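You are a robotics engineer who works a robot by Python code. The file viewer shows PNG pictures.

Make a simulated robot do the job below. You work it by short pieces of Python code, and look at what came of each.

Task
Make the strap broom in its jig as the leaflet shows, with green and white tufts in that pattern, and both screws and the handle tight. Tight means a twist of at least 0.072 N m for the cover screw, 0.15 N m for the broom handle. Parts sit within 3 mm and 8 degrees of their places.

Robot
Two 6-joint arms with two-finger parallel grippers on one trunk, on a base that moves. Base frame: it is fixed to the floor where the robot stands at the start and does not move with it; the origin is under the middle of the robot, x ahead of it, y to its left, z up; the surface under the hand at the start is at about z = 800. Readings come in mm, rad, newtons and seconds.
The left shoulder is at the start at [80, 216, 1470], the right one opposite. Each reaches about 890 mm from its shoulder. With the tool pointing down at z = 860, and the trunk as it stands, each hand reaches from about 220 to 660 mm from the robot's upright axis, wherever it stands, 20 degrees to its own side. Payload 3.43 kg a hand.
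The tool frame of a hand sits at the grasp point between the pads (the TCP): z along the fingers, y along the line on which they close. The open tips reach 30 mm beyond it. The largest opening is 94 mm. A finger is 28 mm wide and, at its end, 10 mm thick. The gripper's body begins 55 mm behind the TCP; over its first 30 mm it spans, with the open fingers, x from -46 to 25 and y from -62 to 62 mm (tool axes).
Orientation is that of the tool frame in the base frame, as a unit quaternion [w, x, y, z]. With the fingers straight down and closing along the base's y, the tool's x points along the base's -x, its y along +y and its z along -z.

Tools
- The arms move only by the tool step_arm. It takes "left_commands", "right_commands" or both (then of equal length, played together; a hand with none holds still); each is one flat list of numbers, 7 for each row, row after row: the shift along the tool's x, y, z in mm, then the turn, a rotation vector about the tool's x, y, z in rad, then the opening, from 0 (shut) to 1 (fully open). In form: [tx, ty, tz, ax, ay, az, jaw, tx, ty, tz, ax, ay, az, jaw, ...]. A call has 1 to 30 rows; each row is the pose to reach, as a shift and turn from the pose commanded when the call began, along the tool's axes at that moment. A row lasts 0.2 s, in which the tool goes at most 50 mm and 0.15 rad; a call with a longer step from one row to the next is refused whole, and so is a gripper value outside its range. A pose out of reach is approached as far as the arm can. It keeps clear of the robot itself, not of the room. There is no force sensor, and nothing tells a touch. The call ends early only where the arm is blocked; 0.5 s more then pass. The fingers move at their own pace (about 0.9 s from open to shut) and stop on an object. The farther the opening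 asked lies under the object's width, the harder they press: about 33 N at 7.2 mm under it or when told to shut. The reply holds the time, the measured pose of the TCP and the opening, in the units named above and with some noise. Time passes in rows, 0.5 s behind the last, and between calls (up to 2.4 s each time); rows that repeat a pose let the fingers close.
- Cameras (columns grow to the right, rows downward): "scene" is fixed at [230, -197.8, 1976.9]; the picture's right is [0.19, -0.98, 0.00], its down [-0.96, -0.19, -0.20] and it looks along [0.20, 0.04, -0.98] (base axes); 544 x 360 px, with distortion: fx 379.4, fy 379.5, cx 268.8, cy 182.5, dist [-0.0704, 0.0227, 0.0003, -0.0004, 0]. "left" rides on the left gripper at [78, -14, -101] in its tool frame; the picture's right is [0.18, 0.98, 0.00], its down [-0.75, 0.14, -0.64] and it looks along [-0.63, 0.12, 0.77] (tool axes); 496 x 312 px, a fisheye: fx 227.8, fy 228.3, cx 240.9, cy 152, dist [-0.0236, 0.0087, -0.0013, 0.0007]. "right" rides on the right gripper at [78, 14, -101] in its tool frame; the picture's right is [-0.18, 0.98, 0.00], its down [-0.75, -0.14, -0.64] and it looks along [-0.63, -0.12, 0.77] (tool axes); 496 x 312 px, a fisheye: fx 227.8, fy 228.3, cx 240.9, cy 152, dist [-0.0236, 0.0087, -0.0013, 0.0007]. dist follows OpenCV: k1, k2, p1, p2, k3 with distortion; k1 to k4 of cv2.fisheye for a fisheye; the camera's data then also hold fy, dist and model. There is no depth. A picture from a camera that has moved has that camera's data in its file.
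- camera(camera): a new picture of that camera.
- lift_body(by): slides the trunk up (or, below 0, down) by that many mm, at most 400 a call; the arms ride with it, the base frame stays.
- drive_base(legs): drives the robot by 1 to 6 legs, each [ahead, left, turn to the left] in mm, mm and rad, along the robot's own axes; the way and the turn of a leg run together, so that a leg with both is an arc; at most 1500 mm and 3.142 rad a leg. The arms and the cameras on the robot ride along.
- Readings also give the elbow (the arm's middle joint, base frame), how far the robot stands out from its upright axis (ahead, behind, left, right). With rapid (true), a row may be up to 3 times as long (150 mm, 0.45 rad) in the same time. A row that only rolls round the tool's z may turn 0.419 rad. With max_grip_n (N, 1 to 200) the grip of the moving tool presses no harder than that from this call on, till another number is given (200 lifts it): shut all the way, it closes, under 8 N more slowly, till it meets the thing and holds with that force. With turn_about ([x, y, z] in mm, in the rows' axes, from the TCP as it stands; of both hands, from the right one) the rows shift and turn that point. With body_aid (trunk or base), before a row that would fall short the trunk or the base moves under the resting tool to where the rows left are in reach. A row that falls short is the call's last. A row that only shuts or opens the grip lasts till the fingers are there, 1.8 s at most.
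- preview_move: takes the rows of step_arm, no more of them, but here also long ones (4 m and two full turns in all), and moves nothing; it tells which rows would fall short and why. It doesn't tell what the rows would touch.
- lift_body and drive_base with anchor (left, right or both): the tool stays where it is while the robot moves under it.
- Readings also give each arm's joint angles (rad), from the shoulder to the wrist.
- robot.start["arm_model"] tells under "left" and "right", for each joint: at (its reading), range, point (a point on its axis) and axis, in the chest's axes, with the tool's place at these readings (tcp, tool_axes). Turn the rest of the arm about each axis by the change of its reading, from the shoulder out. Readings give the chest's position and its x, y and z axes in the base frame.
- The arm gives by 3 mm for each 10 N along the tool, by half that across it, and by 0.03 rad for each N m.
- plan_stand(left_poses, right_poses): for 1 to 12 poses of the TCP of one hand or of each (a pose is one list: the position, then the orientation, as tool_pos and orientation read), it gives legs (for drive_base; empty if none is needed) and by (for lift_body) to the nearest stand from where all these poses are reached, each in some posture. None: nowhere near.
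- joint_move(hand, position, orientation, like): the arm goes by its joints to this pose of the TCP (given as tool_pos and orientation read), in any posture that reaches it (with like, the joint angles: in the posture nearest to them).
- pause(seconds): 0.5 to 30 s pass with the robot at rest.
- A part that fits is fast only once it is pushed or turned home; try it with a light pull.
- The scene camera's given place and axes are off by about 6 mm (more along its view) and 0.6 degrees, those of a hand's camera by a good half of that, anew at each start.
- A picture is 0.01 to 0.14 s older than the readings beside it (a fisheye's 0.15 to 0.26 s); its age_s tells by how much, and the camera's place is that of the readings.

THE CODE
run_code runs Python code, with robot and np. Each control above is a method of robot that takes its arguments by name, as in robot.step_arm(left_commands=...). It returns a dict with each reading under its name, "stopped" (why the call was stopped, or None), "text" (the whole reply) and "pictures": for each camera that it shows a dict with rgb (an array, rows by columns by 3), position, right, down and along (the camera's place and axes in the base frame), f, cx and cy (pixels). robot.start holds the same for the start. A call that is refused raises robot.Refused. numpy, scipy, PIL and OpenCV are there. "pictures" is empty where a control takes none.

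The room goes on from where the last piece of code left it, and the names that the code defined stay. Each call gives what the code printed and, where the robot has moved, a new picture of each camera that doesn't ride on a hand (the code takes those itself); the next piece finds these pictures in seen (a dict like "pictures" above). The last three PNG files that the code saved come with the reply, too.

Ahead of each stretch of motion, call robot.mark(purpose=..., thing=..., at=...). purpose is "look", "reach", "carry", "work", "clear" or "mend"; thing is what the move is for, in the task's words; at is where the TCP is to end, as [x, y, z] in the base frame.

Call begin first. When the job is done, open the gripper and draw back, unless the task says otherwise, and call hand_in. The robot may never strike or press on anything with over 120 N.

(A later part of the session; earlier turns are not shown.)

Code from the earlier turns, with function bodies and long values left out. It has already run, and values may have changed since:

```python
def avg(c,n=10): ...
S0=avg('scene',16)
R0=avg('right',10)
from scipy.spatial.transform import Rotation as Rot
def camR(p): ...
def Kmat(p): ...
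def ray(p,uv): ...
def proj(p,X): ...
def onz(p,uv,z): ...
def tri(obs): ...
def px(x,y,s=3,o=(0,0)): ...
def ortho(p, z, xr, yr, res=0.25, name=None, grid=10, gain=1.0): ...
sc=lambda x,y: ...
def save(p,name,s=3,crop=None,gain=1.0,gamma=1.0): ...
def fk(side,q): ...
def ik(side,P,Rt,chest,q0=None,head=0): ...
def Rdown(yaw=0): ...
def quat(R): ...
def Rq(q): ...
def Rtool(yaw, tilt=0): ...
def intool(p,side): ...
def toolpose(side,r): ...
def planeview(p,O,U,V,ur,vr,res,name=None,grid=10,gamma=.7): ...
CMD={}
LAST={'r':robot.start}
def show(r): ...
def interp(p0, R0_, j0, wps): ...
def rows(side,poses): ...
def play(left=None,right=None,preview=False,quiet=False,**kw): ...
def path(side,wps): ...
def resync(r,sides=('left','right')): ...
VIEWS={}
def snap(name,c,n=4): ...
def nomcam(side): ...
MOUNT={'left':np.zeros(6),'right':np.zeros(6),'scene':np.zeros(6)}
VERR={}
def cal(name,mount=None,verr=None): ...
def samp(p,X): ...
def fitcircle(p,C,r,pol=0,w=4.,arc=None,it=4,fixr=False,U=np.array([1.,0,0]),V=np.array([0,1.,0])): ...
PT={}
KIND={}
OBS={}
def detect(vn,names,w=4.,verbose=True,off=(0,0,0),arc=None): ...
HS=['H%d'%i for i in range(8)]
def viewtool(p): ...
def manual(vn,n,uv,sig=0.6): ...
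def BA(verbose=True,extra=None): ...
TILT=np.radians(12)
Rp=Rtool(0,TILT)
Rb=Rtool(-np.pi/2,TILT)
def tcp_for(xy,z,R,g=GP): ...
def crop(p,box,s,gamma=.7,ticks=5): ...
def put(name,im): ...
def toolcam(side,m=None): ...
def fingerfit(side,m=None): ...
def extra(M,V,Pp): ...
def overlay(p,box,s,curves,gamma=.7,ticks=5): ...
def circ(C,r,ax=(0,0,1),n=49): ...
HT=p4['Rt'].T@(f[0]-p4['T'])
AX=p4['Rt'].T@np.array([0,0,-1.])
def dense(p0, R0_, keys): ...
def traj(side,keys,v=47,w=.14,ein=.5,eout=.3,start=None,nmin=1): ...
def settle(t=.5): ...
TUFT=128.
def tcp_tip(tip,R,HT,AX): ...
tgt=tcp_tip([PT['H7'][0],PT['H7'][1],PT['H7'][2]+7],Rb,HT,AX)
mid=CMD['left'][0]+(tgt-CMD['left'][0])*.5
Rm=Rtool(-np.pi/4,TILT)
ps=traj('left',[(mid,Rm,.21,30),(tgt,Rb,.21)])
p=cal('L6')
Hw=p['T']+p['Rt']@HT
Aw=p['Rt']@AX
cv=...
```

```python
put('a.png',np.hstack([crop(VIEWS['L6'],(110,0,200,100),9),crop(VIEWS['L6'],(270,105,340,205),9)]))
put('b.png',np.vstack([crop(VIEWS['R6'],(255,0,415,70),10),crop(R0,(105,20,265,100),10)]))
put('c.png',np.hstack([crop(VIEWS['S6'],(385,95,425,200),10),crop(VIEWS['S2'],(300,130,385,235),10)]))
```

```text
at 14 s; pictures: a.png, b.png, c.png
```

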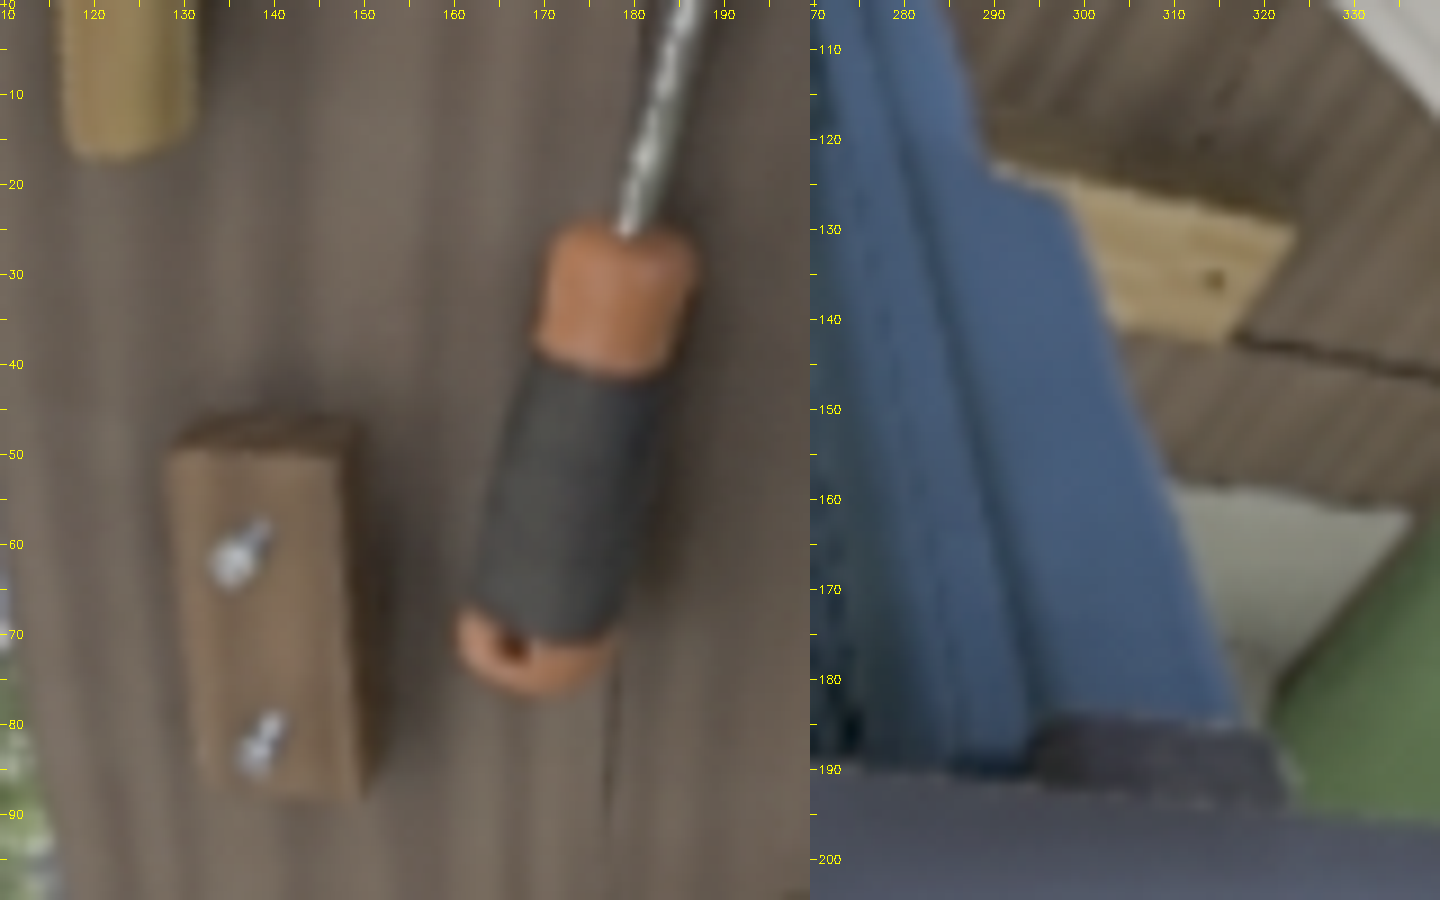

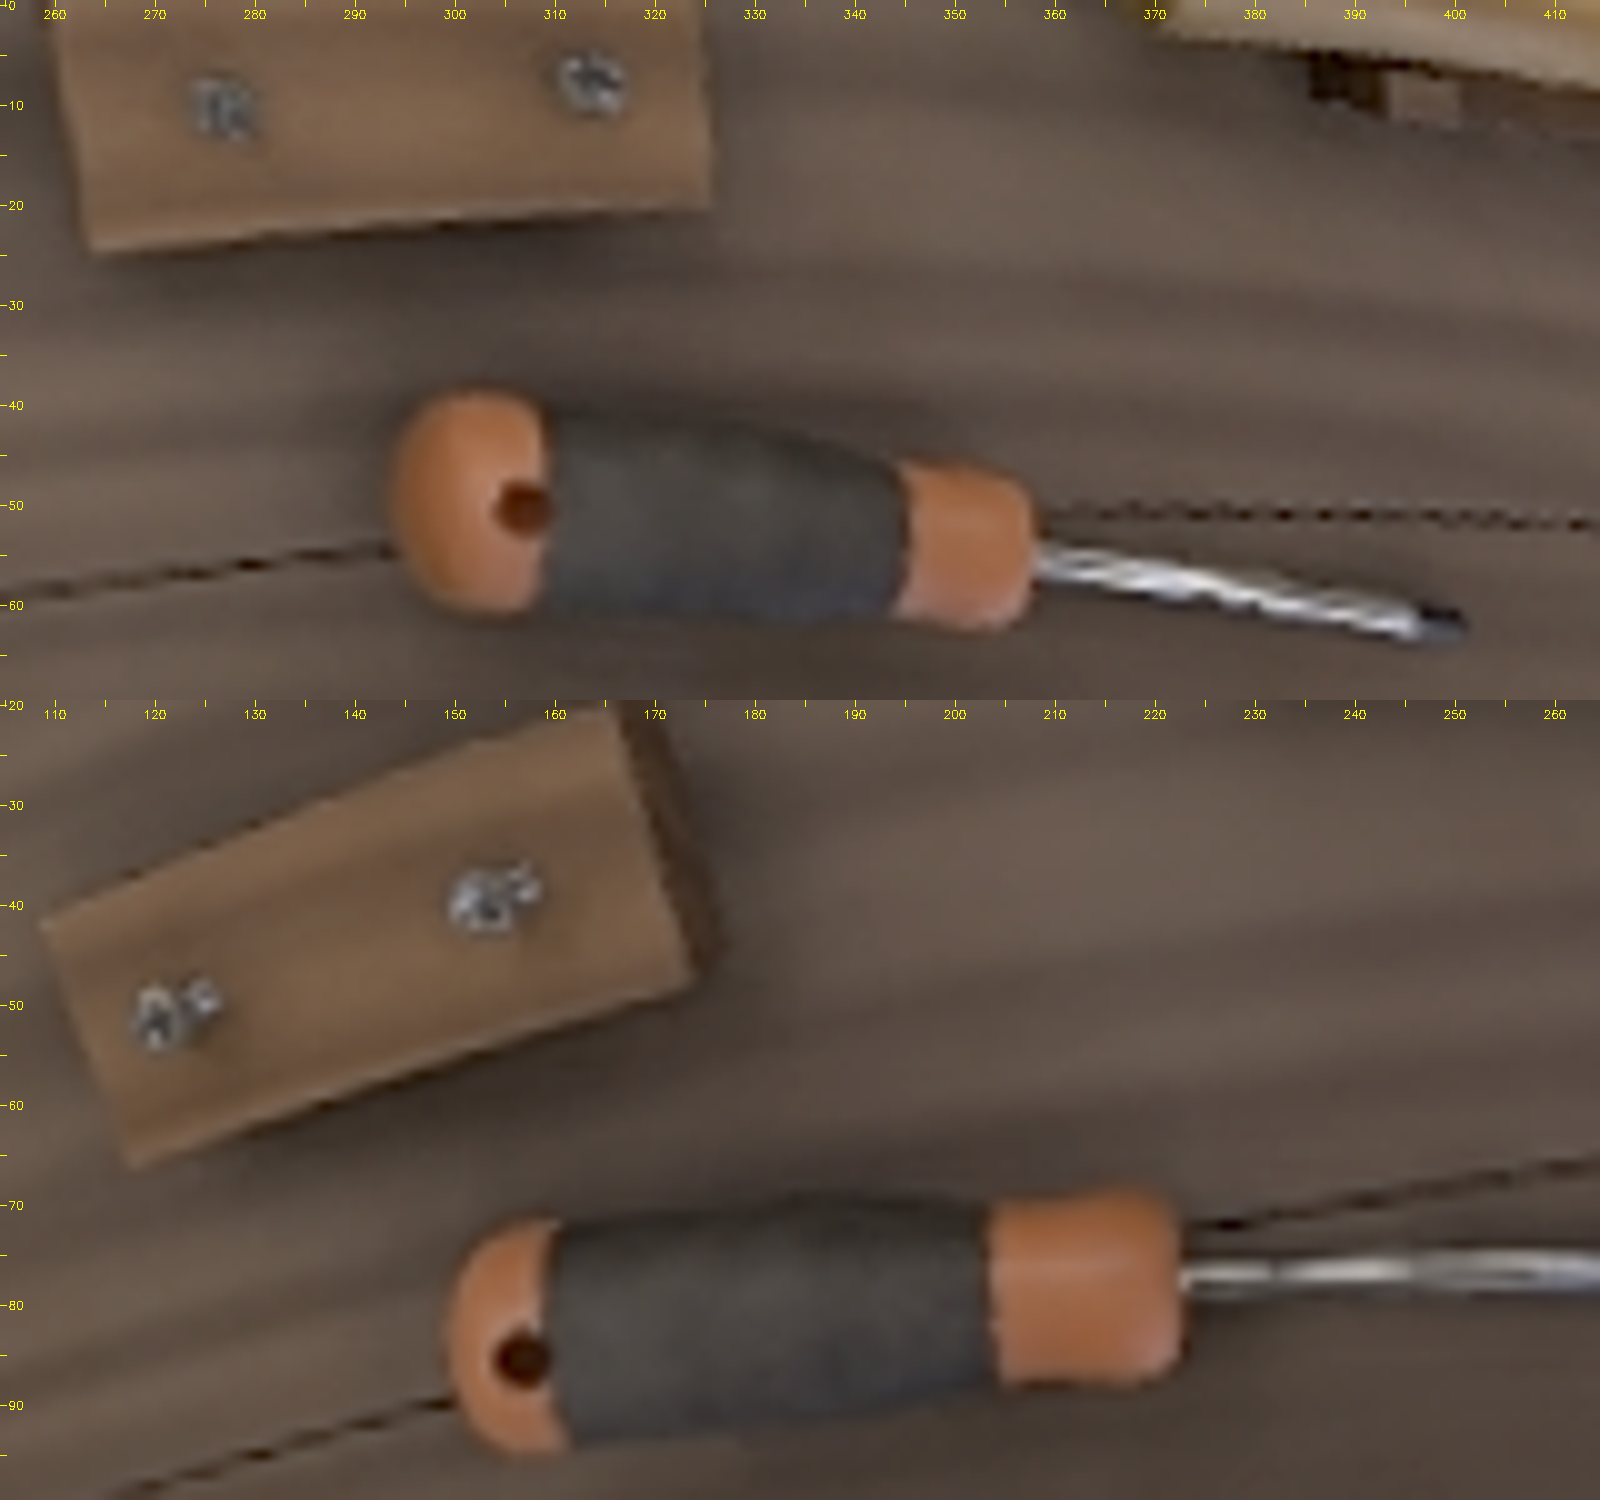

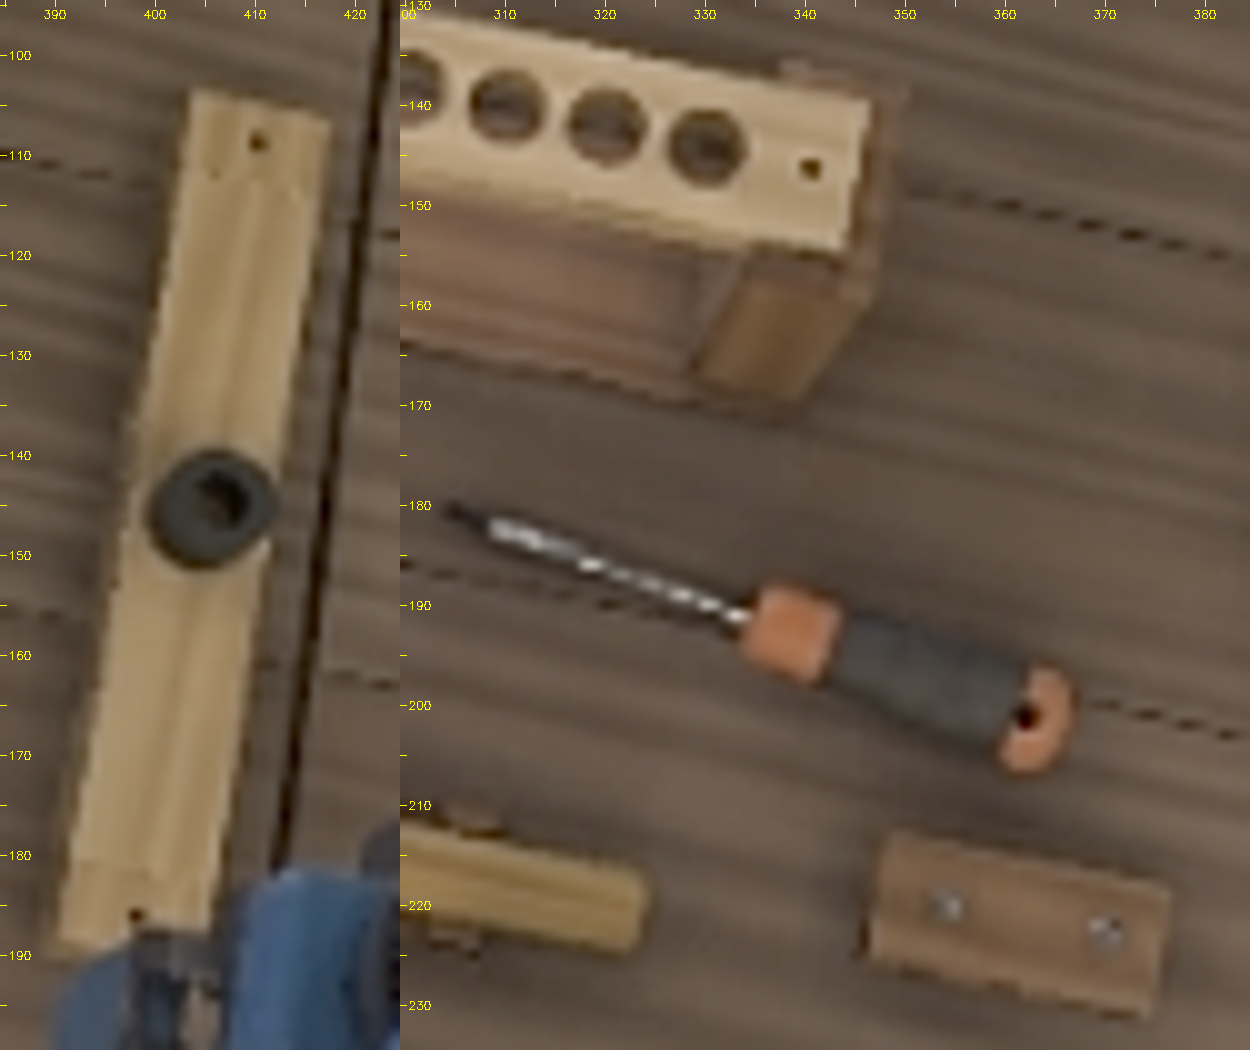

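```python
PT['dh']=np.array([460,-441,828.]); PT['cf']=np.array([792,-555,821.]); PT['bc']=np.array([557,-347,934.]); PT['hc1']=np.array([413,-408,815.]); PT['hc2']=np.array([413,-495,815.])
manual('L6','ka',(135.3,62.2),.4); manual('L6','kb',(137.8,83.8),.5); manual('L6','dh',(166.6,71.5),.3); manual('L6','cf',(314.6,135.7),.3); manual('L6','bc',(221.8,62.6),.4)
manual('L6','hc1',(146.8,50),.5); manual('L6','hc2',(150.3,88.3),.6)
manual('R6','ka',(313.9,7.8),.4); manual('R6','kb',(276.9,10.4),.4); manual('R6','dh',(306.9,50.4),.3); manual('R6','bc',(391.3,143.6),.5); manual('R6','dt',(401.6,62.3),.6)
manual('R6','hc1',(325.7,20.1),.4); manual('R6','hc2',(263.3,25),.4); manual('R6','cn',px(726.5,304.5),.4)
manual('R0','dh',(156.8,85.4),.3); manual('R0','hc1',(174,47.3),.4); manual('R0','hc2',(117.5,66.5),.4)
manual('S2','dh',(362,201),.3); manual('S6','cf',(410.2,108.6),.3); manual('S2','bc',(343.6,154.6),.5)
detect('R6',['H7','H5','H4','H3','H2','H1','H0'],3); detect('R6',['SR'],2)
PSIG={'L3':(1.5,.003),'L1':(1.,.002),'R1':(1.,.002)}
import inspect
def BA(verbose=True,extra=None,showpts=None):
    vs=sorted({v for v,n in OBS if VIEWS[v]['side']!='scene'}); ns=sorted({n for v,n in OBS})
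    byv={}
    for (v,n),o in OBS.items(): byv.setdefault(v,[]).append((n,o))
    x0=np.r_[MOUNT['left'],MOUNT['right'],MOUNT['scene'],np.concatenate([VERR.get(v,np.zeros(6)) for v in vs]),np.concatenate([PT[n] for n in ns])]
    def unpack(x):
        M={'left':x[:6],'right':x[6:12],'scene':x[12:18]}; V={v:x[18+6*i:24+6*i] for i,v in enumerate(vs)}; k=18+6*len(vs)
        return M,V,{n:x[k+3*i:k+3*i+3] for i,n in enumerate(ns)}
    cache={}
    def f(x,rep=False):
        M,V,Pp=unpack(x); res=[]
        for v,l in byv.items():
            m=M[VIEWS[v]['side']]; X=np.array([Pp[n] for n,o in l]); key=(m.tobytes(),V[v].tobytes() if v in V else b'',X.tobytes())
            if not rep and (v,key) in cache: res.append(cache[(v,key)]); continue
            p=cal(v,m,V.get(v)); e=proj(p,X)-np.array([o[0] for n,o in l])
            z=(e/np.array([o[1] for n,o in l])[:,None]).ravel(); z=np.sign(z)*np.sqrt(2*4*(np.sqrt(1+z*z/4)-1)); res.append(z); cache[(v,key)]=z
            if rep: print(v,'rms %.2f'%np.sqrt((e**2).mean()),[n for (n,o),ee in zip(l,e) if np.linalg.norm(ee)>3.5*o[1]],V.get(v,np.zeros(6))*[1,1,1,1e3,1e3,1e3])
        for s in ('left','right'): res.append(M[s]/[2,2,2,.004,.004,.004])
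        res.append(M['scene']/[4,4,8,.008,.008,.008])
        for v in vs:
            a,b=PSIG.get(v,(.55,.0016)); res.append(V[v]/[a,a,a,b,b,b])
        H=np.array([Pp['H%d'%i] for i in range(8)]); res.append((H[2:]-2*H[1:-1]+H[:-2]).ravel()/.03); res.append([(H[0,2]-H[7,2])/.2])
        res.append((Pp['SL']+Pp['SR']-H[0]-H[7])/.1); res.append(np.cross(Pp['SL']-Pp['SR'],H[0]-H[7])/200/.1)
        Z=np.array([Pp[c+str(i)][2] for c in 'GW' for i in range(4)]); res.append((Z-Z.mean())/.15)
        res.append([(Pp['ka'][2]-Pp['kb'][2])/.3,(Pp['cn'][2]-Pp['cf'][2])/.3,(Pp['bc'][2]-H[7,2])/.2,(Pp['hc1'][2]-Pp['hc2'][2])/.2])
        if extra: res.append(extra(M,V,Pp))
        return np.concatenate(res)
    sc_=np.r_[np.tile([1,1,1,.003,.003,.003],3+len(vs)),np.ones(3*len(ns))]
    x=x0.copy()
    for it in range(8):
        r0=f(x); J=np.array([(f(x+np.eye(len(x))[i]*sc_[i]*1e-3)-r0)/1e-3 for i in range(len(x))]).T
        dx=np.linalg.lstsq(J,-r0,rcond=None)[0]; x=x+dx*sc_; cache.clear()
        if np.abs(dx).max()<.02: break
    M,V,Pp=unpack(x); MOUNT.update(M); VERR.update(V); PT.update(Pp)
    if verbose:
        f(x,True); sd=np.sqrt(np.diag(np.linalg.inv(J.T@J)))*sc_; Ms,Vs,Ps=unpack(sd)
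        for k in M: print(k,M[k]*[1,1,1,1e3,1e3,1e3],'+-',Ms[k]*[1,1,1,1e3,1e3,1e3])
        for n in (showpts or ns): print(n,Pp[n],'+-',Ps[n])
BA(True,extra); print(fingerfit('left'))
p=cal('L6'); q=cal('R6')
print('tip',tri([(p,(256.5,19)),(q,(422.5,154.5))])); print('plug end',tri([(p,(249.5,76)),(q,(445.3,201.7))]))
```

```text
R6 H7 [ 580.54 -302.58  934.05] d [-0.25  0.57] r 11.66 res 0.20 cov 1.00
R6 H5 [ 580.78 -244.43  934.06] d [-0.28  0.67] r 11.88 res 0.26 cov 1.00
R6 H4 [ 581.13 -215.11  934.06] d [-0.05  0.97] r 11.74 res 0.38 cov 1.00
R6 H3 [ 580.98 -186.2   934.06] d [-0.32  0.86] r 11.65 res 0.29 cov 1.00
R6 H2 [ 581.23 -157.31  934.06] d [-0.19  0.73] r 11.68 res 0.35 cov 1.00
R6 H1 [ 581.52 -128.01  934.05] d [-0.02  1.01] r 11.54 res 0.44 cov 1.00
R6 H0 [581.53 -98.71 934.05] d [-0.13  1.3 ] r 11.78 res 0.47 cov 1.00
R6 SR [ 580.3  -332.74  934.05] d [-0.36  1.01] r 2.45 res 0.12 cov 1.00
S0 rms 0.07 [] [0. 0. 0. 0. 0. 0.]
S2 rms 0.14 [] [0. 0. 0. 0. 0. 0.]
L0 rms 0.04 [] [ 0.6  -0.04 -0.23  0.68 -0.27  0.35]
L1 rms 0.06 [] [-0.69 -0.63  0.31 -0.24  0.2   0.82]
L2 rms 0.04 [] [-0.04  0.66 -0.11  0.61  0.02  0.01]
R0 rms 0.15 [] [ 0.49  0.07  0.17  0.1  -0.89  0.46]
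R1 rms 0.05 [] [-0.4  -0.24 -0.66 -0.68  0.52  0.22]
R2 rms 0.18 [] [ 0.09  0.7  -0.24  0.32  0.45 -0.35]
L3 rms 0.08 [] [-0.07  1.06  0.68 -1.03  0.89 -7.11]
L4 rms 0.06 [] [-0.53 -0.39  0.11 -0.57 -0.11  0.49]
L6 rms 0.23 [] [ 0.05 -0.28  0.07 -0.58 -0.62  0.56]
R6 rms 0.20 [] [-0.35 -0.62  0.25 -0.53  0.61 -0.37]
S6 rms 0.07 [] [0. 0. 0. 0. 0. 0.]
left [-2.11 -1.21  2.16 -4.17  1.27  1.97] +- [1.03 0.42 1.03 2.84 2.52 1.95]
right [-1.46  1.15  0.2   2.05 -2.79 -1.91] +- [1.13 1.23 1.21 3.2  1.98 1.87]
scene [ 1.37  0.89 -2.35 -1.47 -4.17 -3.95] +- [3.35 3.12 2.67 3.12 2.72 2.12]
G0 [566.58 104.57 939.11] +- [1.02 0.41 1.22]
G1 [514.58 104.9  939.1 ] +- [0.94 0.41 1.23]
G2 [462.83 105.52 939.1 ] +- [1.1  0.78 1.23]
G3 [411.11 105.76 939.1 ] +- [1.07 0.81 1.23]
H0 [582.14 -99.51 933.4 ] +- [0.89 0.63 1.18]
H1 [ 581.95 -128.47  933.39] +- [0.87 0.66 1.18]
H2 [ 581.77 -157.43  933.38] +- [0.86 0.69 1.18]
H3 [ 581.58 -186.39  933.37] +- [0.85 0.74 1.18]
H4 [ 581.39 -215.36  933.36] +- [0.85 0.79 1.18]
H5 [ 581.2  -244.33  933.36] +- [0.85 0.84 1.18]
H6 [ 581.01 -273.3   933.35] +- [0.86 0.9  1.18]
H7 [ 580.82 -302.27  933.34] +- [0.88 0.96 1.18]
SL [582.33 -69.12 933.41] +- [0.91 0.58 1.18]
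SR [ 580.62 -332.67  933.33] +- [0.9  1.04 1.19]
W0 [566.11  52.61 939.09] +- [0.97 0.41 1.21]
W1 [514.23  53.   939.09] +- [0.88 0.4  1.22]
W2 [461.95  53.41 939.1 ] +- [1.04 0.74 1.23]
W3 [409.73  53.19 939.1 ] +- [1.01 0.77 1.23]
bc [ 558.03 -345.52  933.26] +- [0.74 1.16 1.19]
cf [ 791.21 -552.06  819.96] +- [1.72 2.05 1.89]
cn [ 527.22 -545.08  819.96] +- [1.22 1.44 1.87]
dh [ 456.97 -439.88  827.37] +- [0.91 1.21 1.49]
dt [ 490.09 -253.08  803.26] +- [1.24 1.38 2.37]
hc1 [ 415.43 -404.56  814.77] +- [0.95 1.19 1.56]
hc2 [ 415.48 -494.98  814.77] +- [1.05 1.33 1.56]
ka [ 395.42 -424.69  826.52] +- [0.93 1.18 1.48]
kb [ 395.28 -474.94  826.51] +- [0.99 1.24 1.48]
[ 16.83   0.06  28.23 -10.11]
tip (array([ 584.74, -280.28,  939.21]), array([1.27, 0.86]))
plug end (array([ 581.87, -296.96, 1028.77]), array([0.81, 0.48]))
at 14 s; pictures: none, as the robot has not moved
```

```python
TUFT=130.5
p=cal('L6'); tipw=np.array([584.6,-280.3,939.2]); ax=np.array([4.3,22.0,-128.5]); ax/=np.linalg.norm(ax)
tipT=p['Rt'].T@(tipw-p['T']); axT=p['Rt'].T@ax; print(tipT,axT)
def align(a,b):
    a=a/np.linalg.norm(a); b=np.array(b,float)/np.linalg.norm(b); c=np.cross(a,b); s=np.linalg.norm(c)
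    return Rot.from_rotvec(c/max(s,1e-9)*np.arctan2(s,a@b)).as_matrix()
def cmd_for(side,p,Tdes,Rdes):
    # command that puts the real tool at Tdes,Rdes given calibrated view p
    return np.array(Tdes)-(p['T']-p['cmd'][0]), Rdes@p['Rt'].T@p['cmd'][1]
Rd=align(ax,[0,0,-1])@p['Rt']; Td=PT['H7']+[0,0,8]-Rd@tipT
T,R=cmd_for('left',p,Td,Rd); print(T)
robot.mark(purpose='mend',thing='green tuft',at=list(T))
r=play(left=traj('left',[(T,R,.21)],w=.08)); settle()
snap('L7','left',4); snap('R7','right',4)
def tuftcv(p,tipT,axT):
    tw=p['T']+p['Rt']@tipT; a=p['Rt']@axT
    return [(circ(tw,10,a),(255,0,255)),(circ(tw-a*(TUFT-39),11,a),(255,128,0)),(circ(tw-a*TUFT,13.1,a),(255,0,0))]
p=cal('L7'); cv=tuftcv(p,tipT,axT)+[(circ(PT[h],11.7),(0,255,255)) for h in HS[5:]]
put('a.png',np.hstack([overlay(p,(205,0,295,135),9,cv),overlay(cal('R7'),(385,125,475,260),9,cv)]))
```

```text
[ 52.57   4.81 143.94] [0.37 0.03 0.93]
[ 581.31 -299.38 1095.27]
left [ 581.2 -299.2 1096. ] w 25.3 err [-0.11  0.18  0.73] [-3.  1. -1.] q [-0.426, 0.632, 0.0, 1.218, 0.365, -1.707, -1.066]
right [ 444.8 -530.2 1037. ] w 94.0 err [ 0.8  1.  -0.7] [ 0. -2.  1.] q [0.284, 0.103, 0.0, 1.885, 0.0, -1.988, -0.284]
t 14.8 stopped None base [-4.3, -208.6, 0.004] chest [-0.5, -210.0, 1505.7]
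left [ 581.2 -298.9 1095.9] w 25.3 err [-0.11  0.48  0.63] [-2. -1.  5.] q [-0.426, 0.632, 0.0, 1.218, 0.363, -1.707, -1.066]
right [ 444.7 -530.1 1037.1] w 94.0 err [ 0.7  1.1 -0.6] [ 0. -2.  1.] q [0.284, 0.103, 0.0, 1.885, 0.0, -1.988, -0.284]
t 15.3 stopped None base [-4.3, -208.6, 0.004] chest [-0.6, -209.8, 1505.7]
at 15 s; pictures: scene, a.png
```

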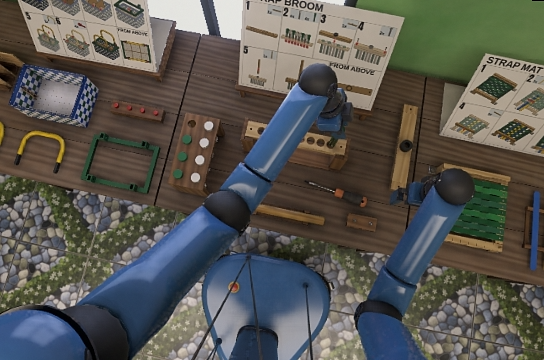

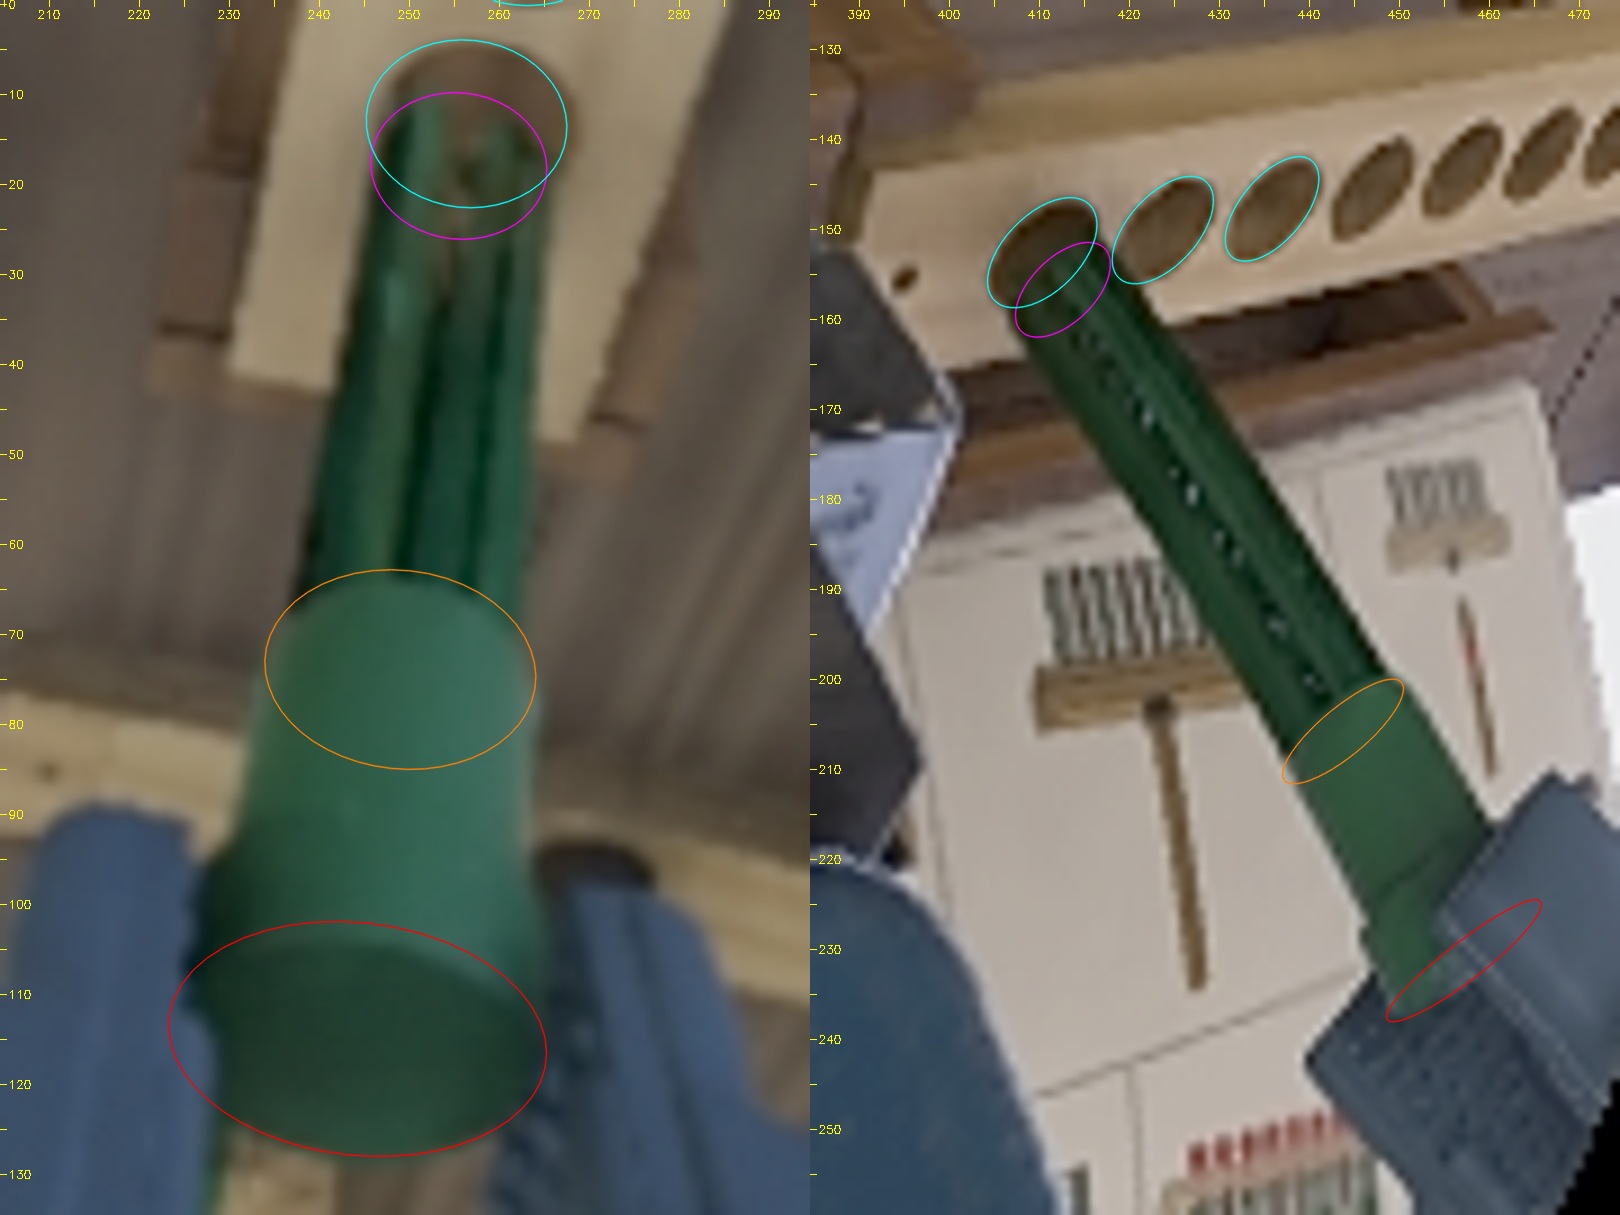

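```python
p=cal('L7'); f=fitcircle(p,PT['H7'],11.7,1,3,arc=(5,175),fixr=True); print(f,PT['H7'])
tw=p['T']+p['Rt']@tipT; print('tip',tw,p['Rt']@axT)
d=(f[0]-tw)[:2]-[0.4,0]; print(d)
T=CMD['left'][0]+[d[0],d[1],0]; R=CMD['left'][1]
robot.mark(purpose='carry',thing='green tuft',at=list(T+[0,0,-126]))
r=play(left=[(T+[0,0,-3],R,.21),(T+[0,0,-9],R,.21),(T+[0,0,-16],R,.21),(T+[0,0,-19],R,.21)])
snap('L8','left',3); snap('R8','right',3)
p=cal('L8'); cv=tuftcv(p,tipT,axT)+[(circ(PT[h],11.7),(0,255,255)) for h in HS[5:]]
put('a.png',np.hstack([overlay(p,(205,0,295,135),7,cv),overlay(cal('R8'),(385,125,475,260),7,cv)]))
```

```text
(array([ 582.24, -301.96,  933.34]), np.float64(11.69975880439076), np.float64(0.061937456855647), np.float64(1.0)) [ 580.82 -302.27  933.34]
tip [ 580.65 -303.59  942.4 ] [-0. -0. -1.]
[1.19 1.62]
left [ 581.7 -297.4 1075.5] w 25.3 err [-0.81  0.35 -0.77] [-2.  1.  2.] q [-0.422, 0.621, 0.0, 1.175, 0.361, -1.656, -1.089]
right [ 444.8 -530.  1037.1] w 94.0 err [ 0.8  1.2 -0.6] [ 0. -2.  1.] q [0.284, 0.103, 0.0, 1.885, 0.0, -1.988, -0.284]
t 16.4 stopped None base [-4.3, -208.6, 0.004] chest [-0.5, -209.7, 1505.7]
at 16 s; pictures: scene, a.png
```

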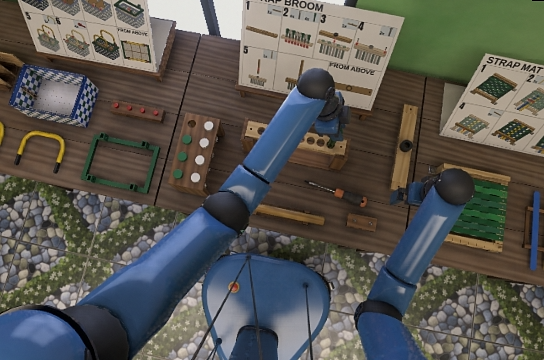

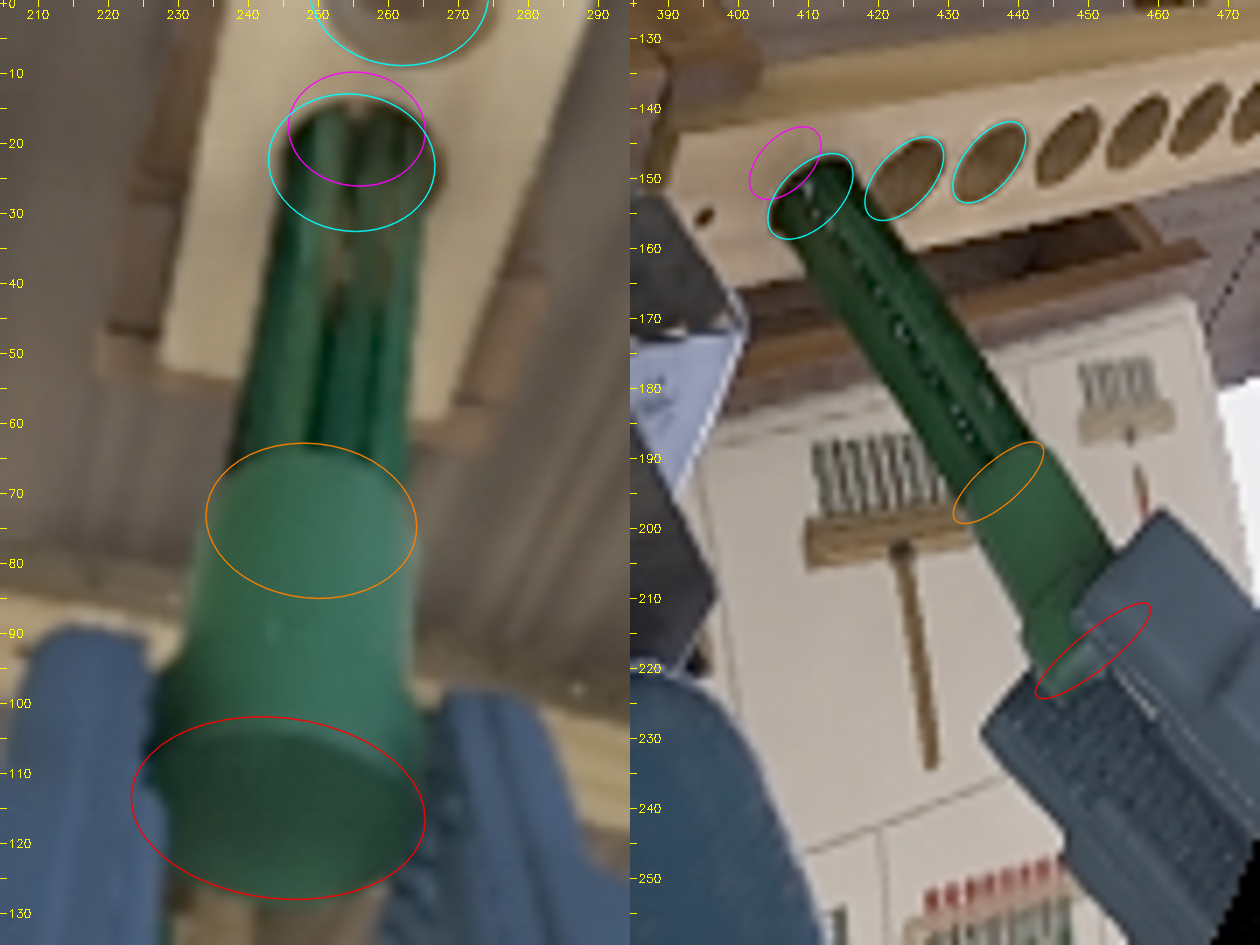

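```python
T=CMD['left'][0]+[0.5,0,0]; R=CMD['left'][1]
r=play(left=[(T+[0,0,-d],R,.21) for d in (22,52,74,86,98,106,107.5)])
snap('L9','left',3); snap('R9','right',3)
p=cal('L9'); cv=tuftcv(p,tipT,axT)+[(circ(PT[h],11.7),(0,255,255)) for h in HS[5:]]
put('a.png',np.hstack([overlay(p,(195,20,305,155),7,cv),overlay(cal('R9'),(385,90,475,225),7,cv)]))
```

```text
left [ 582.  -296.1  969.9] w 25.3 err [-1.01  1.65  1.13] [-1.  1.  5.] q [-0.421, 0.651, 0.0, 0.787, 0.372, -1.325, -1.218]
right [ 444.7 -530.  1037.1] w 94.0 err [ 0.7  1.2 -0.6] [ 0. -2.  1.] q [0.284, 0.103, 0.0, 1.885, 0.0, -1.988, -0.284]
t 18.1 stopped None base [-4.3, -208.6, 0.004] chest [-0.7, -209.8, 1505.7]
at 18 s; pictures: scene, a.png
```

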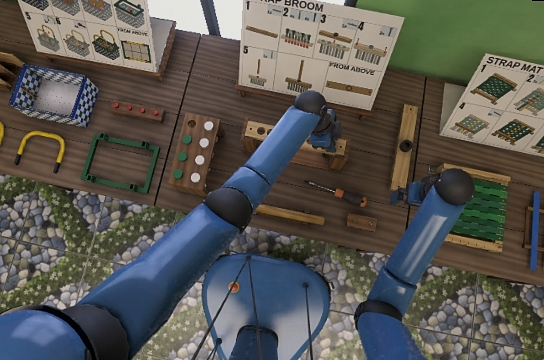

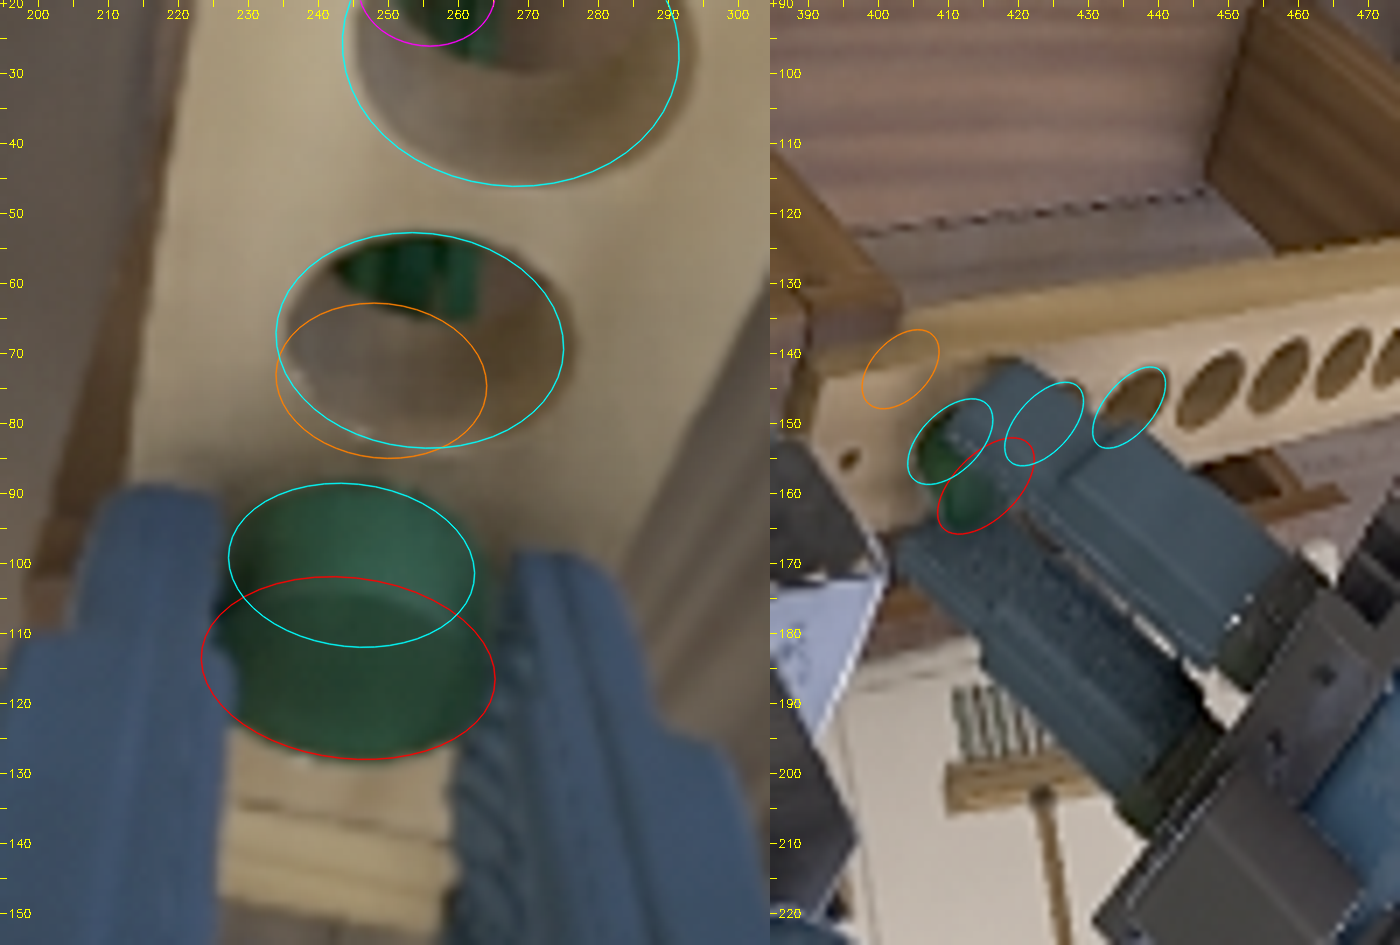

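```python
detect('L9',['H6'],3); detect('L9',['H5'],3,arc=(150,390))
f=fitcircle(cal('L7'),PT['H7']+[1,0,0],11.7,1,3,arc=(5,175),fixr=True); OBS[('L7','H7')]=(proj(cal('L7'),f[0])[0],.3)
BA(True,extra,['H0','H7','W1','G1','W3','G3']); ff=fingerfit('left'); print(ff)
CH=np.array([-1.,-209.7,1505.6]); HEAD=0.0045
def check(side,ps):
    q=np.array(LAST['r'][side+'_joint angles']); worst=np.full(6,9.); em=0
    for p,R,j in ps:
        q,e,mar=ik(side,p,R,CH,q,HEAD); worst=np.minimum(worst,mar); em=max(em,e)
    print('rows',len(ps),'margins',worst,'err %.1f'%em,'q end',q); return worst.min()>0.005 and em<1.5
GP=np.array([4.2,0,26.]); ZG=963.0; OPEN=.46; SHUT=.21
def release_and_go(nxt):
    T,R=CMD['left']; pre=tcp_for(PT[nxt],ZG+19,Rp,GP)-[0,1.3,0]
    robot.mark(purpose='clear',thing='tuft',at=list(T+[0,0,25]))
    play(left=[(T,R,OPEN)],quiet=True)
    up=T+[0,0,42]; over=pre+[0,0,22]
    ps=traj('left',[(up,R,OPEN,25),(over,Rp,OPEN,20),(pre,Rp,OPEN)],eout=.2)
    assert check('left',ps)
    robot.mark(purpose='reach',thing=('green' if nxt[0]=='G' else 'white')+' tuft',at=list(tcp_for(PT[nxt],ZG,Rp,GP)))
    return play(left=ps)
r=release_and_go('W1')
snap('La','left',3); snap('Ra','right',4)
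p=cal('La'); print(fitcircle(p,PT['W1'],13.2,-1,4),PT['W1'])
cv=[(circ(PT['H7']+[0,0,12],13.1),(255,0,0)),(circ(PT['H7'],13.1),(255,255,0))]
put('a.png',np.hstack([crop(p,(180,20,310,155),7),overlay(cal('Ra'),(385,90,475,225),7,cv)]))
```

```text
L9 H6 [ 582.02 -272.81  933.35] d [1.01 0.48] r 11.72 res 0.12 cov 1.00
L9 H5 [ 582.23 -243.93  933.36] d [1.03 0.39] r 11.94 res 0.08 cov 1.00
S0 rms 0.07 [] [0. 0. 0. 0. 0. 0.]
S2 rms 0.15 [] [0. 0. 0. 0. 0. 0.]
L0 rms 0.04 [] [ 0.64 -0.04 -0.18  0.6  -0.29  0.36]
L1 rms 0.06 [] [-0.65 -0.65  0.39 -0.33  0.18  0.81]
L2 rms 0.04 [] [-0.    0.64 -0.05  0.5  -0.01  0.  ]
R0 rms 0.15 [] [ 0.48  0.09  0.15  0.08 -0.87  0.63]
R1 rms 0.05 [] [-0.44 -0.19 -0.65 -0.66  0.54  0.29]
R2 rms 0.18 [] [ 0.13  0.67 -0.22  0.29  0.42 -0.42]
L3 rms 0.08 [] [-0.05  1.06  0.61 -0.94  0.92 -7.18]
L4 rms 0.05 [] [-0.51 -0.38  0.03 -0.43 -0.09  0.45]
L6 rms 0.23 [] [ 0.29 -0.24  0.04 -0.55 -1.13  0.76]
R6 rms 0.17 [] [-0.32 -0.64  0.26 -0.54  0.59 -0.47]
S6 rms 0.09 [] [0. 0. 0. 0. 0. 0.]
L9 rms 0.01 [] [-0.09 -0.01  0.01 -0.01  0.03  0.04]
L7 rms 0.07 [] [-0.31  0.02 -0.03  0.02  0.43 -0.01]
left [-2.54 -1.37  2.24 -4.43  2.25  1.44] +- [0.77 0.38 1.01 2.52 2.27 1.68]
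right [-1.99  0.72  0.17  1.6  -2.93 -2.23] +- [1.04 1.12 1.17 3.17 1.95 1.81]
scene [ 1.96  1.06 -1.68 -1.64 -3.77 -4.52] +- [3.28 3.06 2.55 3.1  2.69 1.97]
H0 [582.91 -99.67 933.18] +- [0.57 0.55 1.11]
H7 [ 581.75 -302.52  933.12] +- [0.45 0.87 1.11]
W1 [514.78  52.9  938.94] +- [0.65 0.37 1.2 ]
G1 [515.08 104.84 938.94] +- [0.73 0.4  1.2 ]
W3 [410.24  53.06 938.95] +- [0.84 0.74 1.2 ]
G3 [411.6  105.67 938.95] +- [0.9  0.79 1.2 ]
[ 16.4    0.03  28.26 -10.5 ]
rows 14 margins [1.44 1.26 0.84 2.5  0.36 1.81] err 0.0 q end [ 0.11  0.11  0.    1.68  0.02 -1.58 -0.11]
left [513.7  53.1 982.2] w 43.5 err [0.22 1.5  0.2 ] [ 0. -5.  0.] q [0.113, 0.113, 0.0, 1.679, 0.026, -1.583, -0.112]
right [ 444.7 -530.2 1037. ] w 94.0 err [ 0.7  1.  -0.7] [ 0. -2.  1.] q [0.284, 0.103, 0.0, 1.885, 0.0, -1.988, -0.284]
t 22.2 stopped None base [-4.3, -208.6, 0.004] chest [-1.6, -210.3, 1504.3]
(array([515.09,  53.51, 938.94]), np.float64(13.137333923209203), np.float64(0.07546485347067744), np.float64(1.0)) [514.78  52.9  938.94]
at 22 s; pictures: scene, a.png
```

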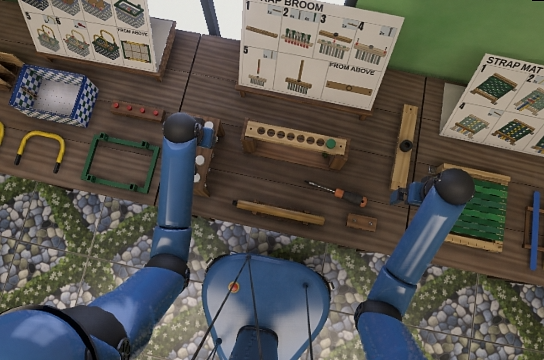

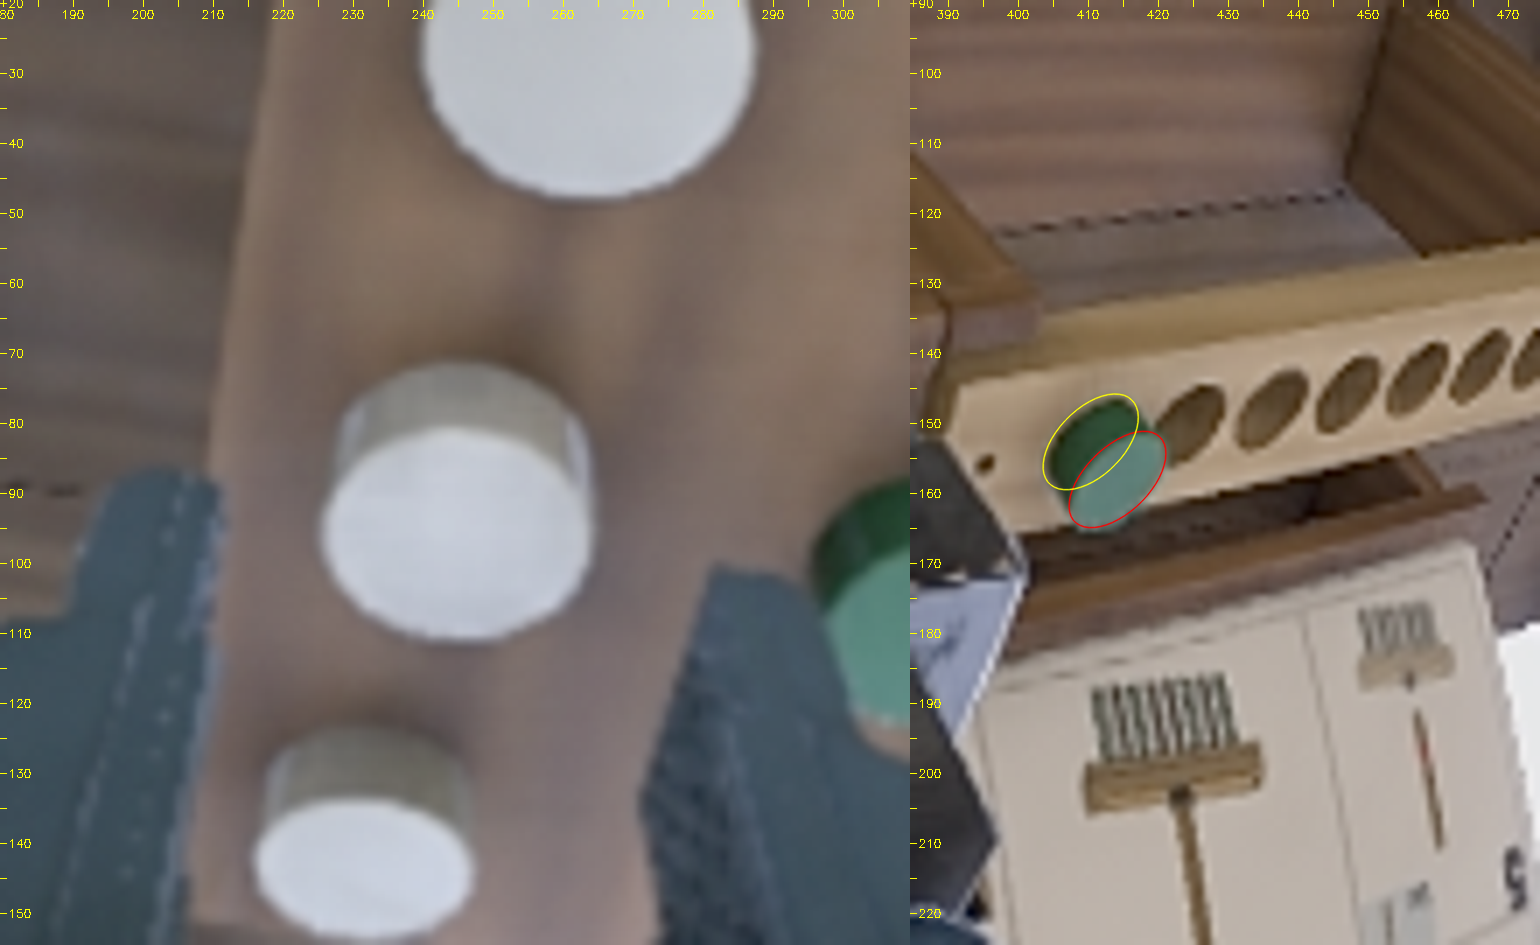

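```python
def lean(R,pos,a):
    rad=np.array([pos[0]-78,pos[1]-6,0]); rad/=np.linalg.norm(rad)
    return Rot.from_rotvec(np.cross([0,0,-1.],rad)*a).as_matrix()@R
ST={}
def grip_and_carry(n,h,view):
    p=cal(view); f=fitcircle(p,PT[n],13.15,KIND[n][1],3,fixr=True); C=f[0]; assert np.linalg.norm(C-PT[n])<3.5,f
    off=p['T']-p['cmd'][0]; off[2]=0
    T=tcp_for(C,ZG,Rp,GP)-off; T0=CMD['left'][0]
    r=play(left=[(T+[0,0,7],Rp,OPEN),(T,Rp,OPEN),(T,Rp,SHUT)]); assert 23.5<r['left_width']<27.5
    snap('Lg','left',2); p=cal('Lg'); f=fitcircle(p,C,13.15,KIND[n][1],2.5,arc=(-60,60),fixr=True); print('head',f,C)
    Hw=f[0] if f is not None and np.linalg.norm(f[0]-C)<3 else C
    Hw=np.array([Hw[0],p['T'][1]+0.0,Hw[2]])
    axT=Rp.T@np.array([0,0,-1.]); HT=p['Rt'].T@(Hw-p['T']); HT[1]=0; tipT=HT+axT*TUFT; print('HT',HT)
    ST.update(tipT=tipT,axT=axT,h=h)
    end=PT[h]+[0,0,10]-Rb@tipT-[0,1.3,0]
    top=T.copy(); top[2]=1094
    mid=top+(end-top)*.45; mid[2]=1106; Rm=lean(Rtool(-np.pi/2*.45,TILT),mid,np.radians(5 if mid[0]>500 else 8))
    m2=end+[0,0,7]
    robot.mark(purpose='carry',thing=('green' if n[0]=='G' else 'white')+' tuft',at=list(end-[0,0,128]))
    up=[(T+[0,0,d],Rp,SHUT) for d in (12,48,90,122,131)]
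    ps=up+traj('left',[(mid,Rm,SHUT,60),(m2,Rb,SHUT,15),(end,Rb,SHUT)],start=(up[-1][0],Rp),ein=.45,eout=.25)
    assert check('left',ps)
    r=play(left=ps,quiet=True); settle()
    look()
def look():
    snap('Lh','left',3); snap('Rh','right',3); h=ST['h']; i=int(h[1])
    p=cal('Lh'); f=fitcircle(p,PT[h],11.7,1,3,arc=(20,160),fixr=True); print('hole',f,PT[h]); ST['hole']=f[0]
    tw=p['T']+p['Rt']@ST['tipT']; print('tip',tw,'d',f[0]-tw)
    cv=tuftcv(p,ST['tipT'],ST['axT'])
    q=cal('Rh'); u=proj(q,PT[h])[0]; u0=int(min(u[0]-25,416))
    put('a.png',np.hstack([overlay(p,(210,0,285,135),9,cv+[(circ(f[0],11.7),(0,255,255))]),overlay(q,(u0,120,u0+80,255),9,cv+[(circ(PT[h],11.7),(0,255,255))])]))
grip_and_carry('W1','H6','La')
```

```text
left [513.   52.3 963.6] w 25.4 err [-0.9   0.15  0.6 ] [ 0. -5.  0.] q [0.115, 0.11, 0.0, 1.625, 0.026, -1.524, -0.117]
right [ 444.7 -530.  1037.1] w 94.0 err [ 0.7  1.2 -0.6] [ 0. -2.  1.] q [0.284, 0.103, 0.0, 1.885, 0.0, -1.988, -0.284]
t 23.8 stopped None base [-4.3, -208.6, 0.004] chest [-1.7, -210.0, 1504.3]
head (array([514.52,  52.74, 938.94]), np.float64(13.150037487427229), np.float64(0.1912593259597557), np.float64(1.0)) [515.09  53.52 938.94]
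HT [ 3.75  0.   24.14]
rows 18 margins [1.42 1.26 0.63 2.67 0.09 1.92] err 0.0 q end [-0.44  0.63  0.    1.25  0.19 -1.79 -1.08]
left [ 582.  -272.4 1097.1] w 25.4 err [ 0.08  1.09 -0.91] [2. 1. 6.] q [-0.442, 0.634, 0.0, 1.255, 0.192, -1.796, -1.075]
right [ 444.8 -530.2 1037. ] w 94.0 err [ 0.8  1.  -0.7] [ 0. -2.  1.] q [0.284, 0.103, 0.0, 1.885, 0.0, -1.988, -0.284]
t 28.4 stopped None base [-4.3, -208.6, 0.004] chest [-1.5, -210.3, 1504.3]
hole (array([ 582.81, -272.61,  933.13]), np.float64(11.701664823789455), np.float64(0.13634927583815504), np.float64(1.0)) [ 581.92 -273.54  933.13]
tip [ 581.62 -273.52  941.92] d [ 1.19  0.91 -8.8 ]
at 28 s; pictures: scene, a.png
```

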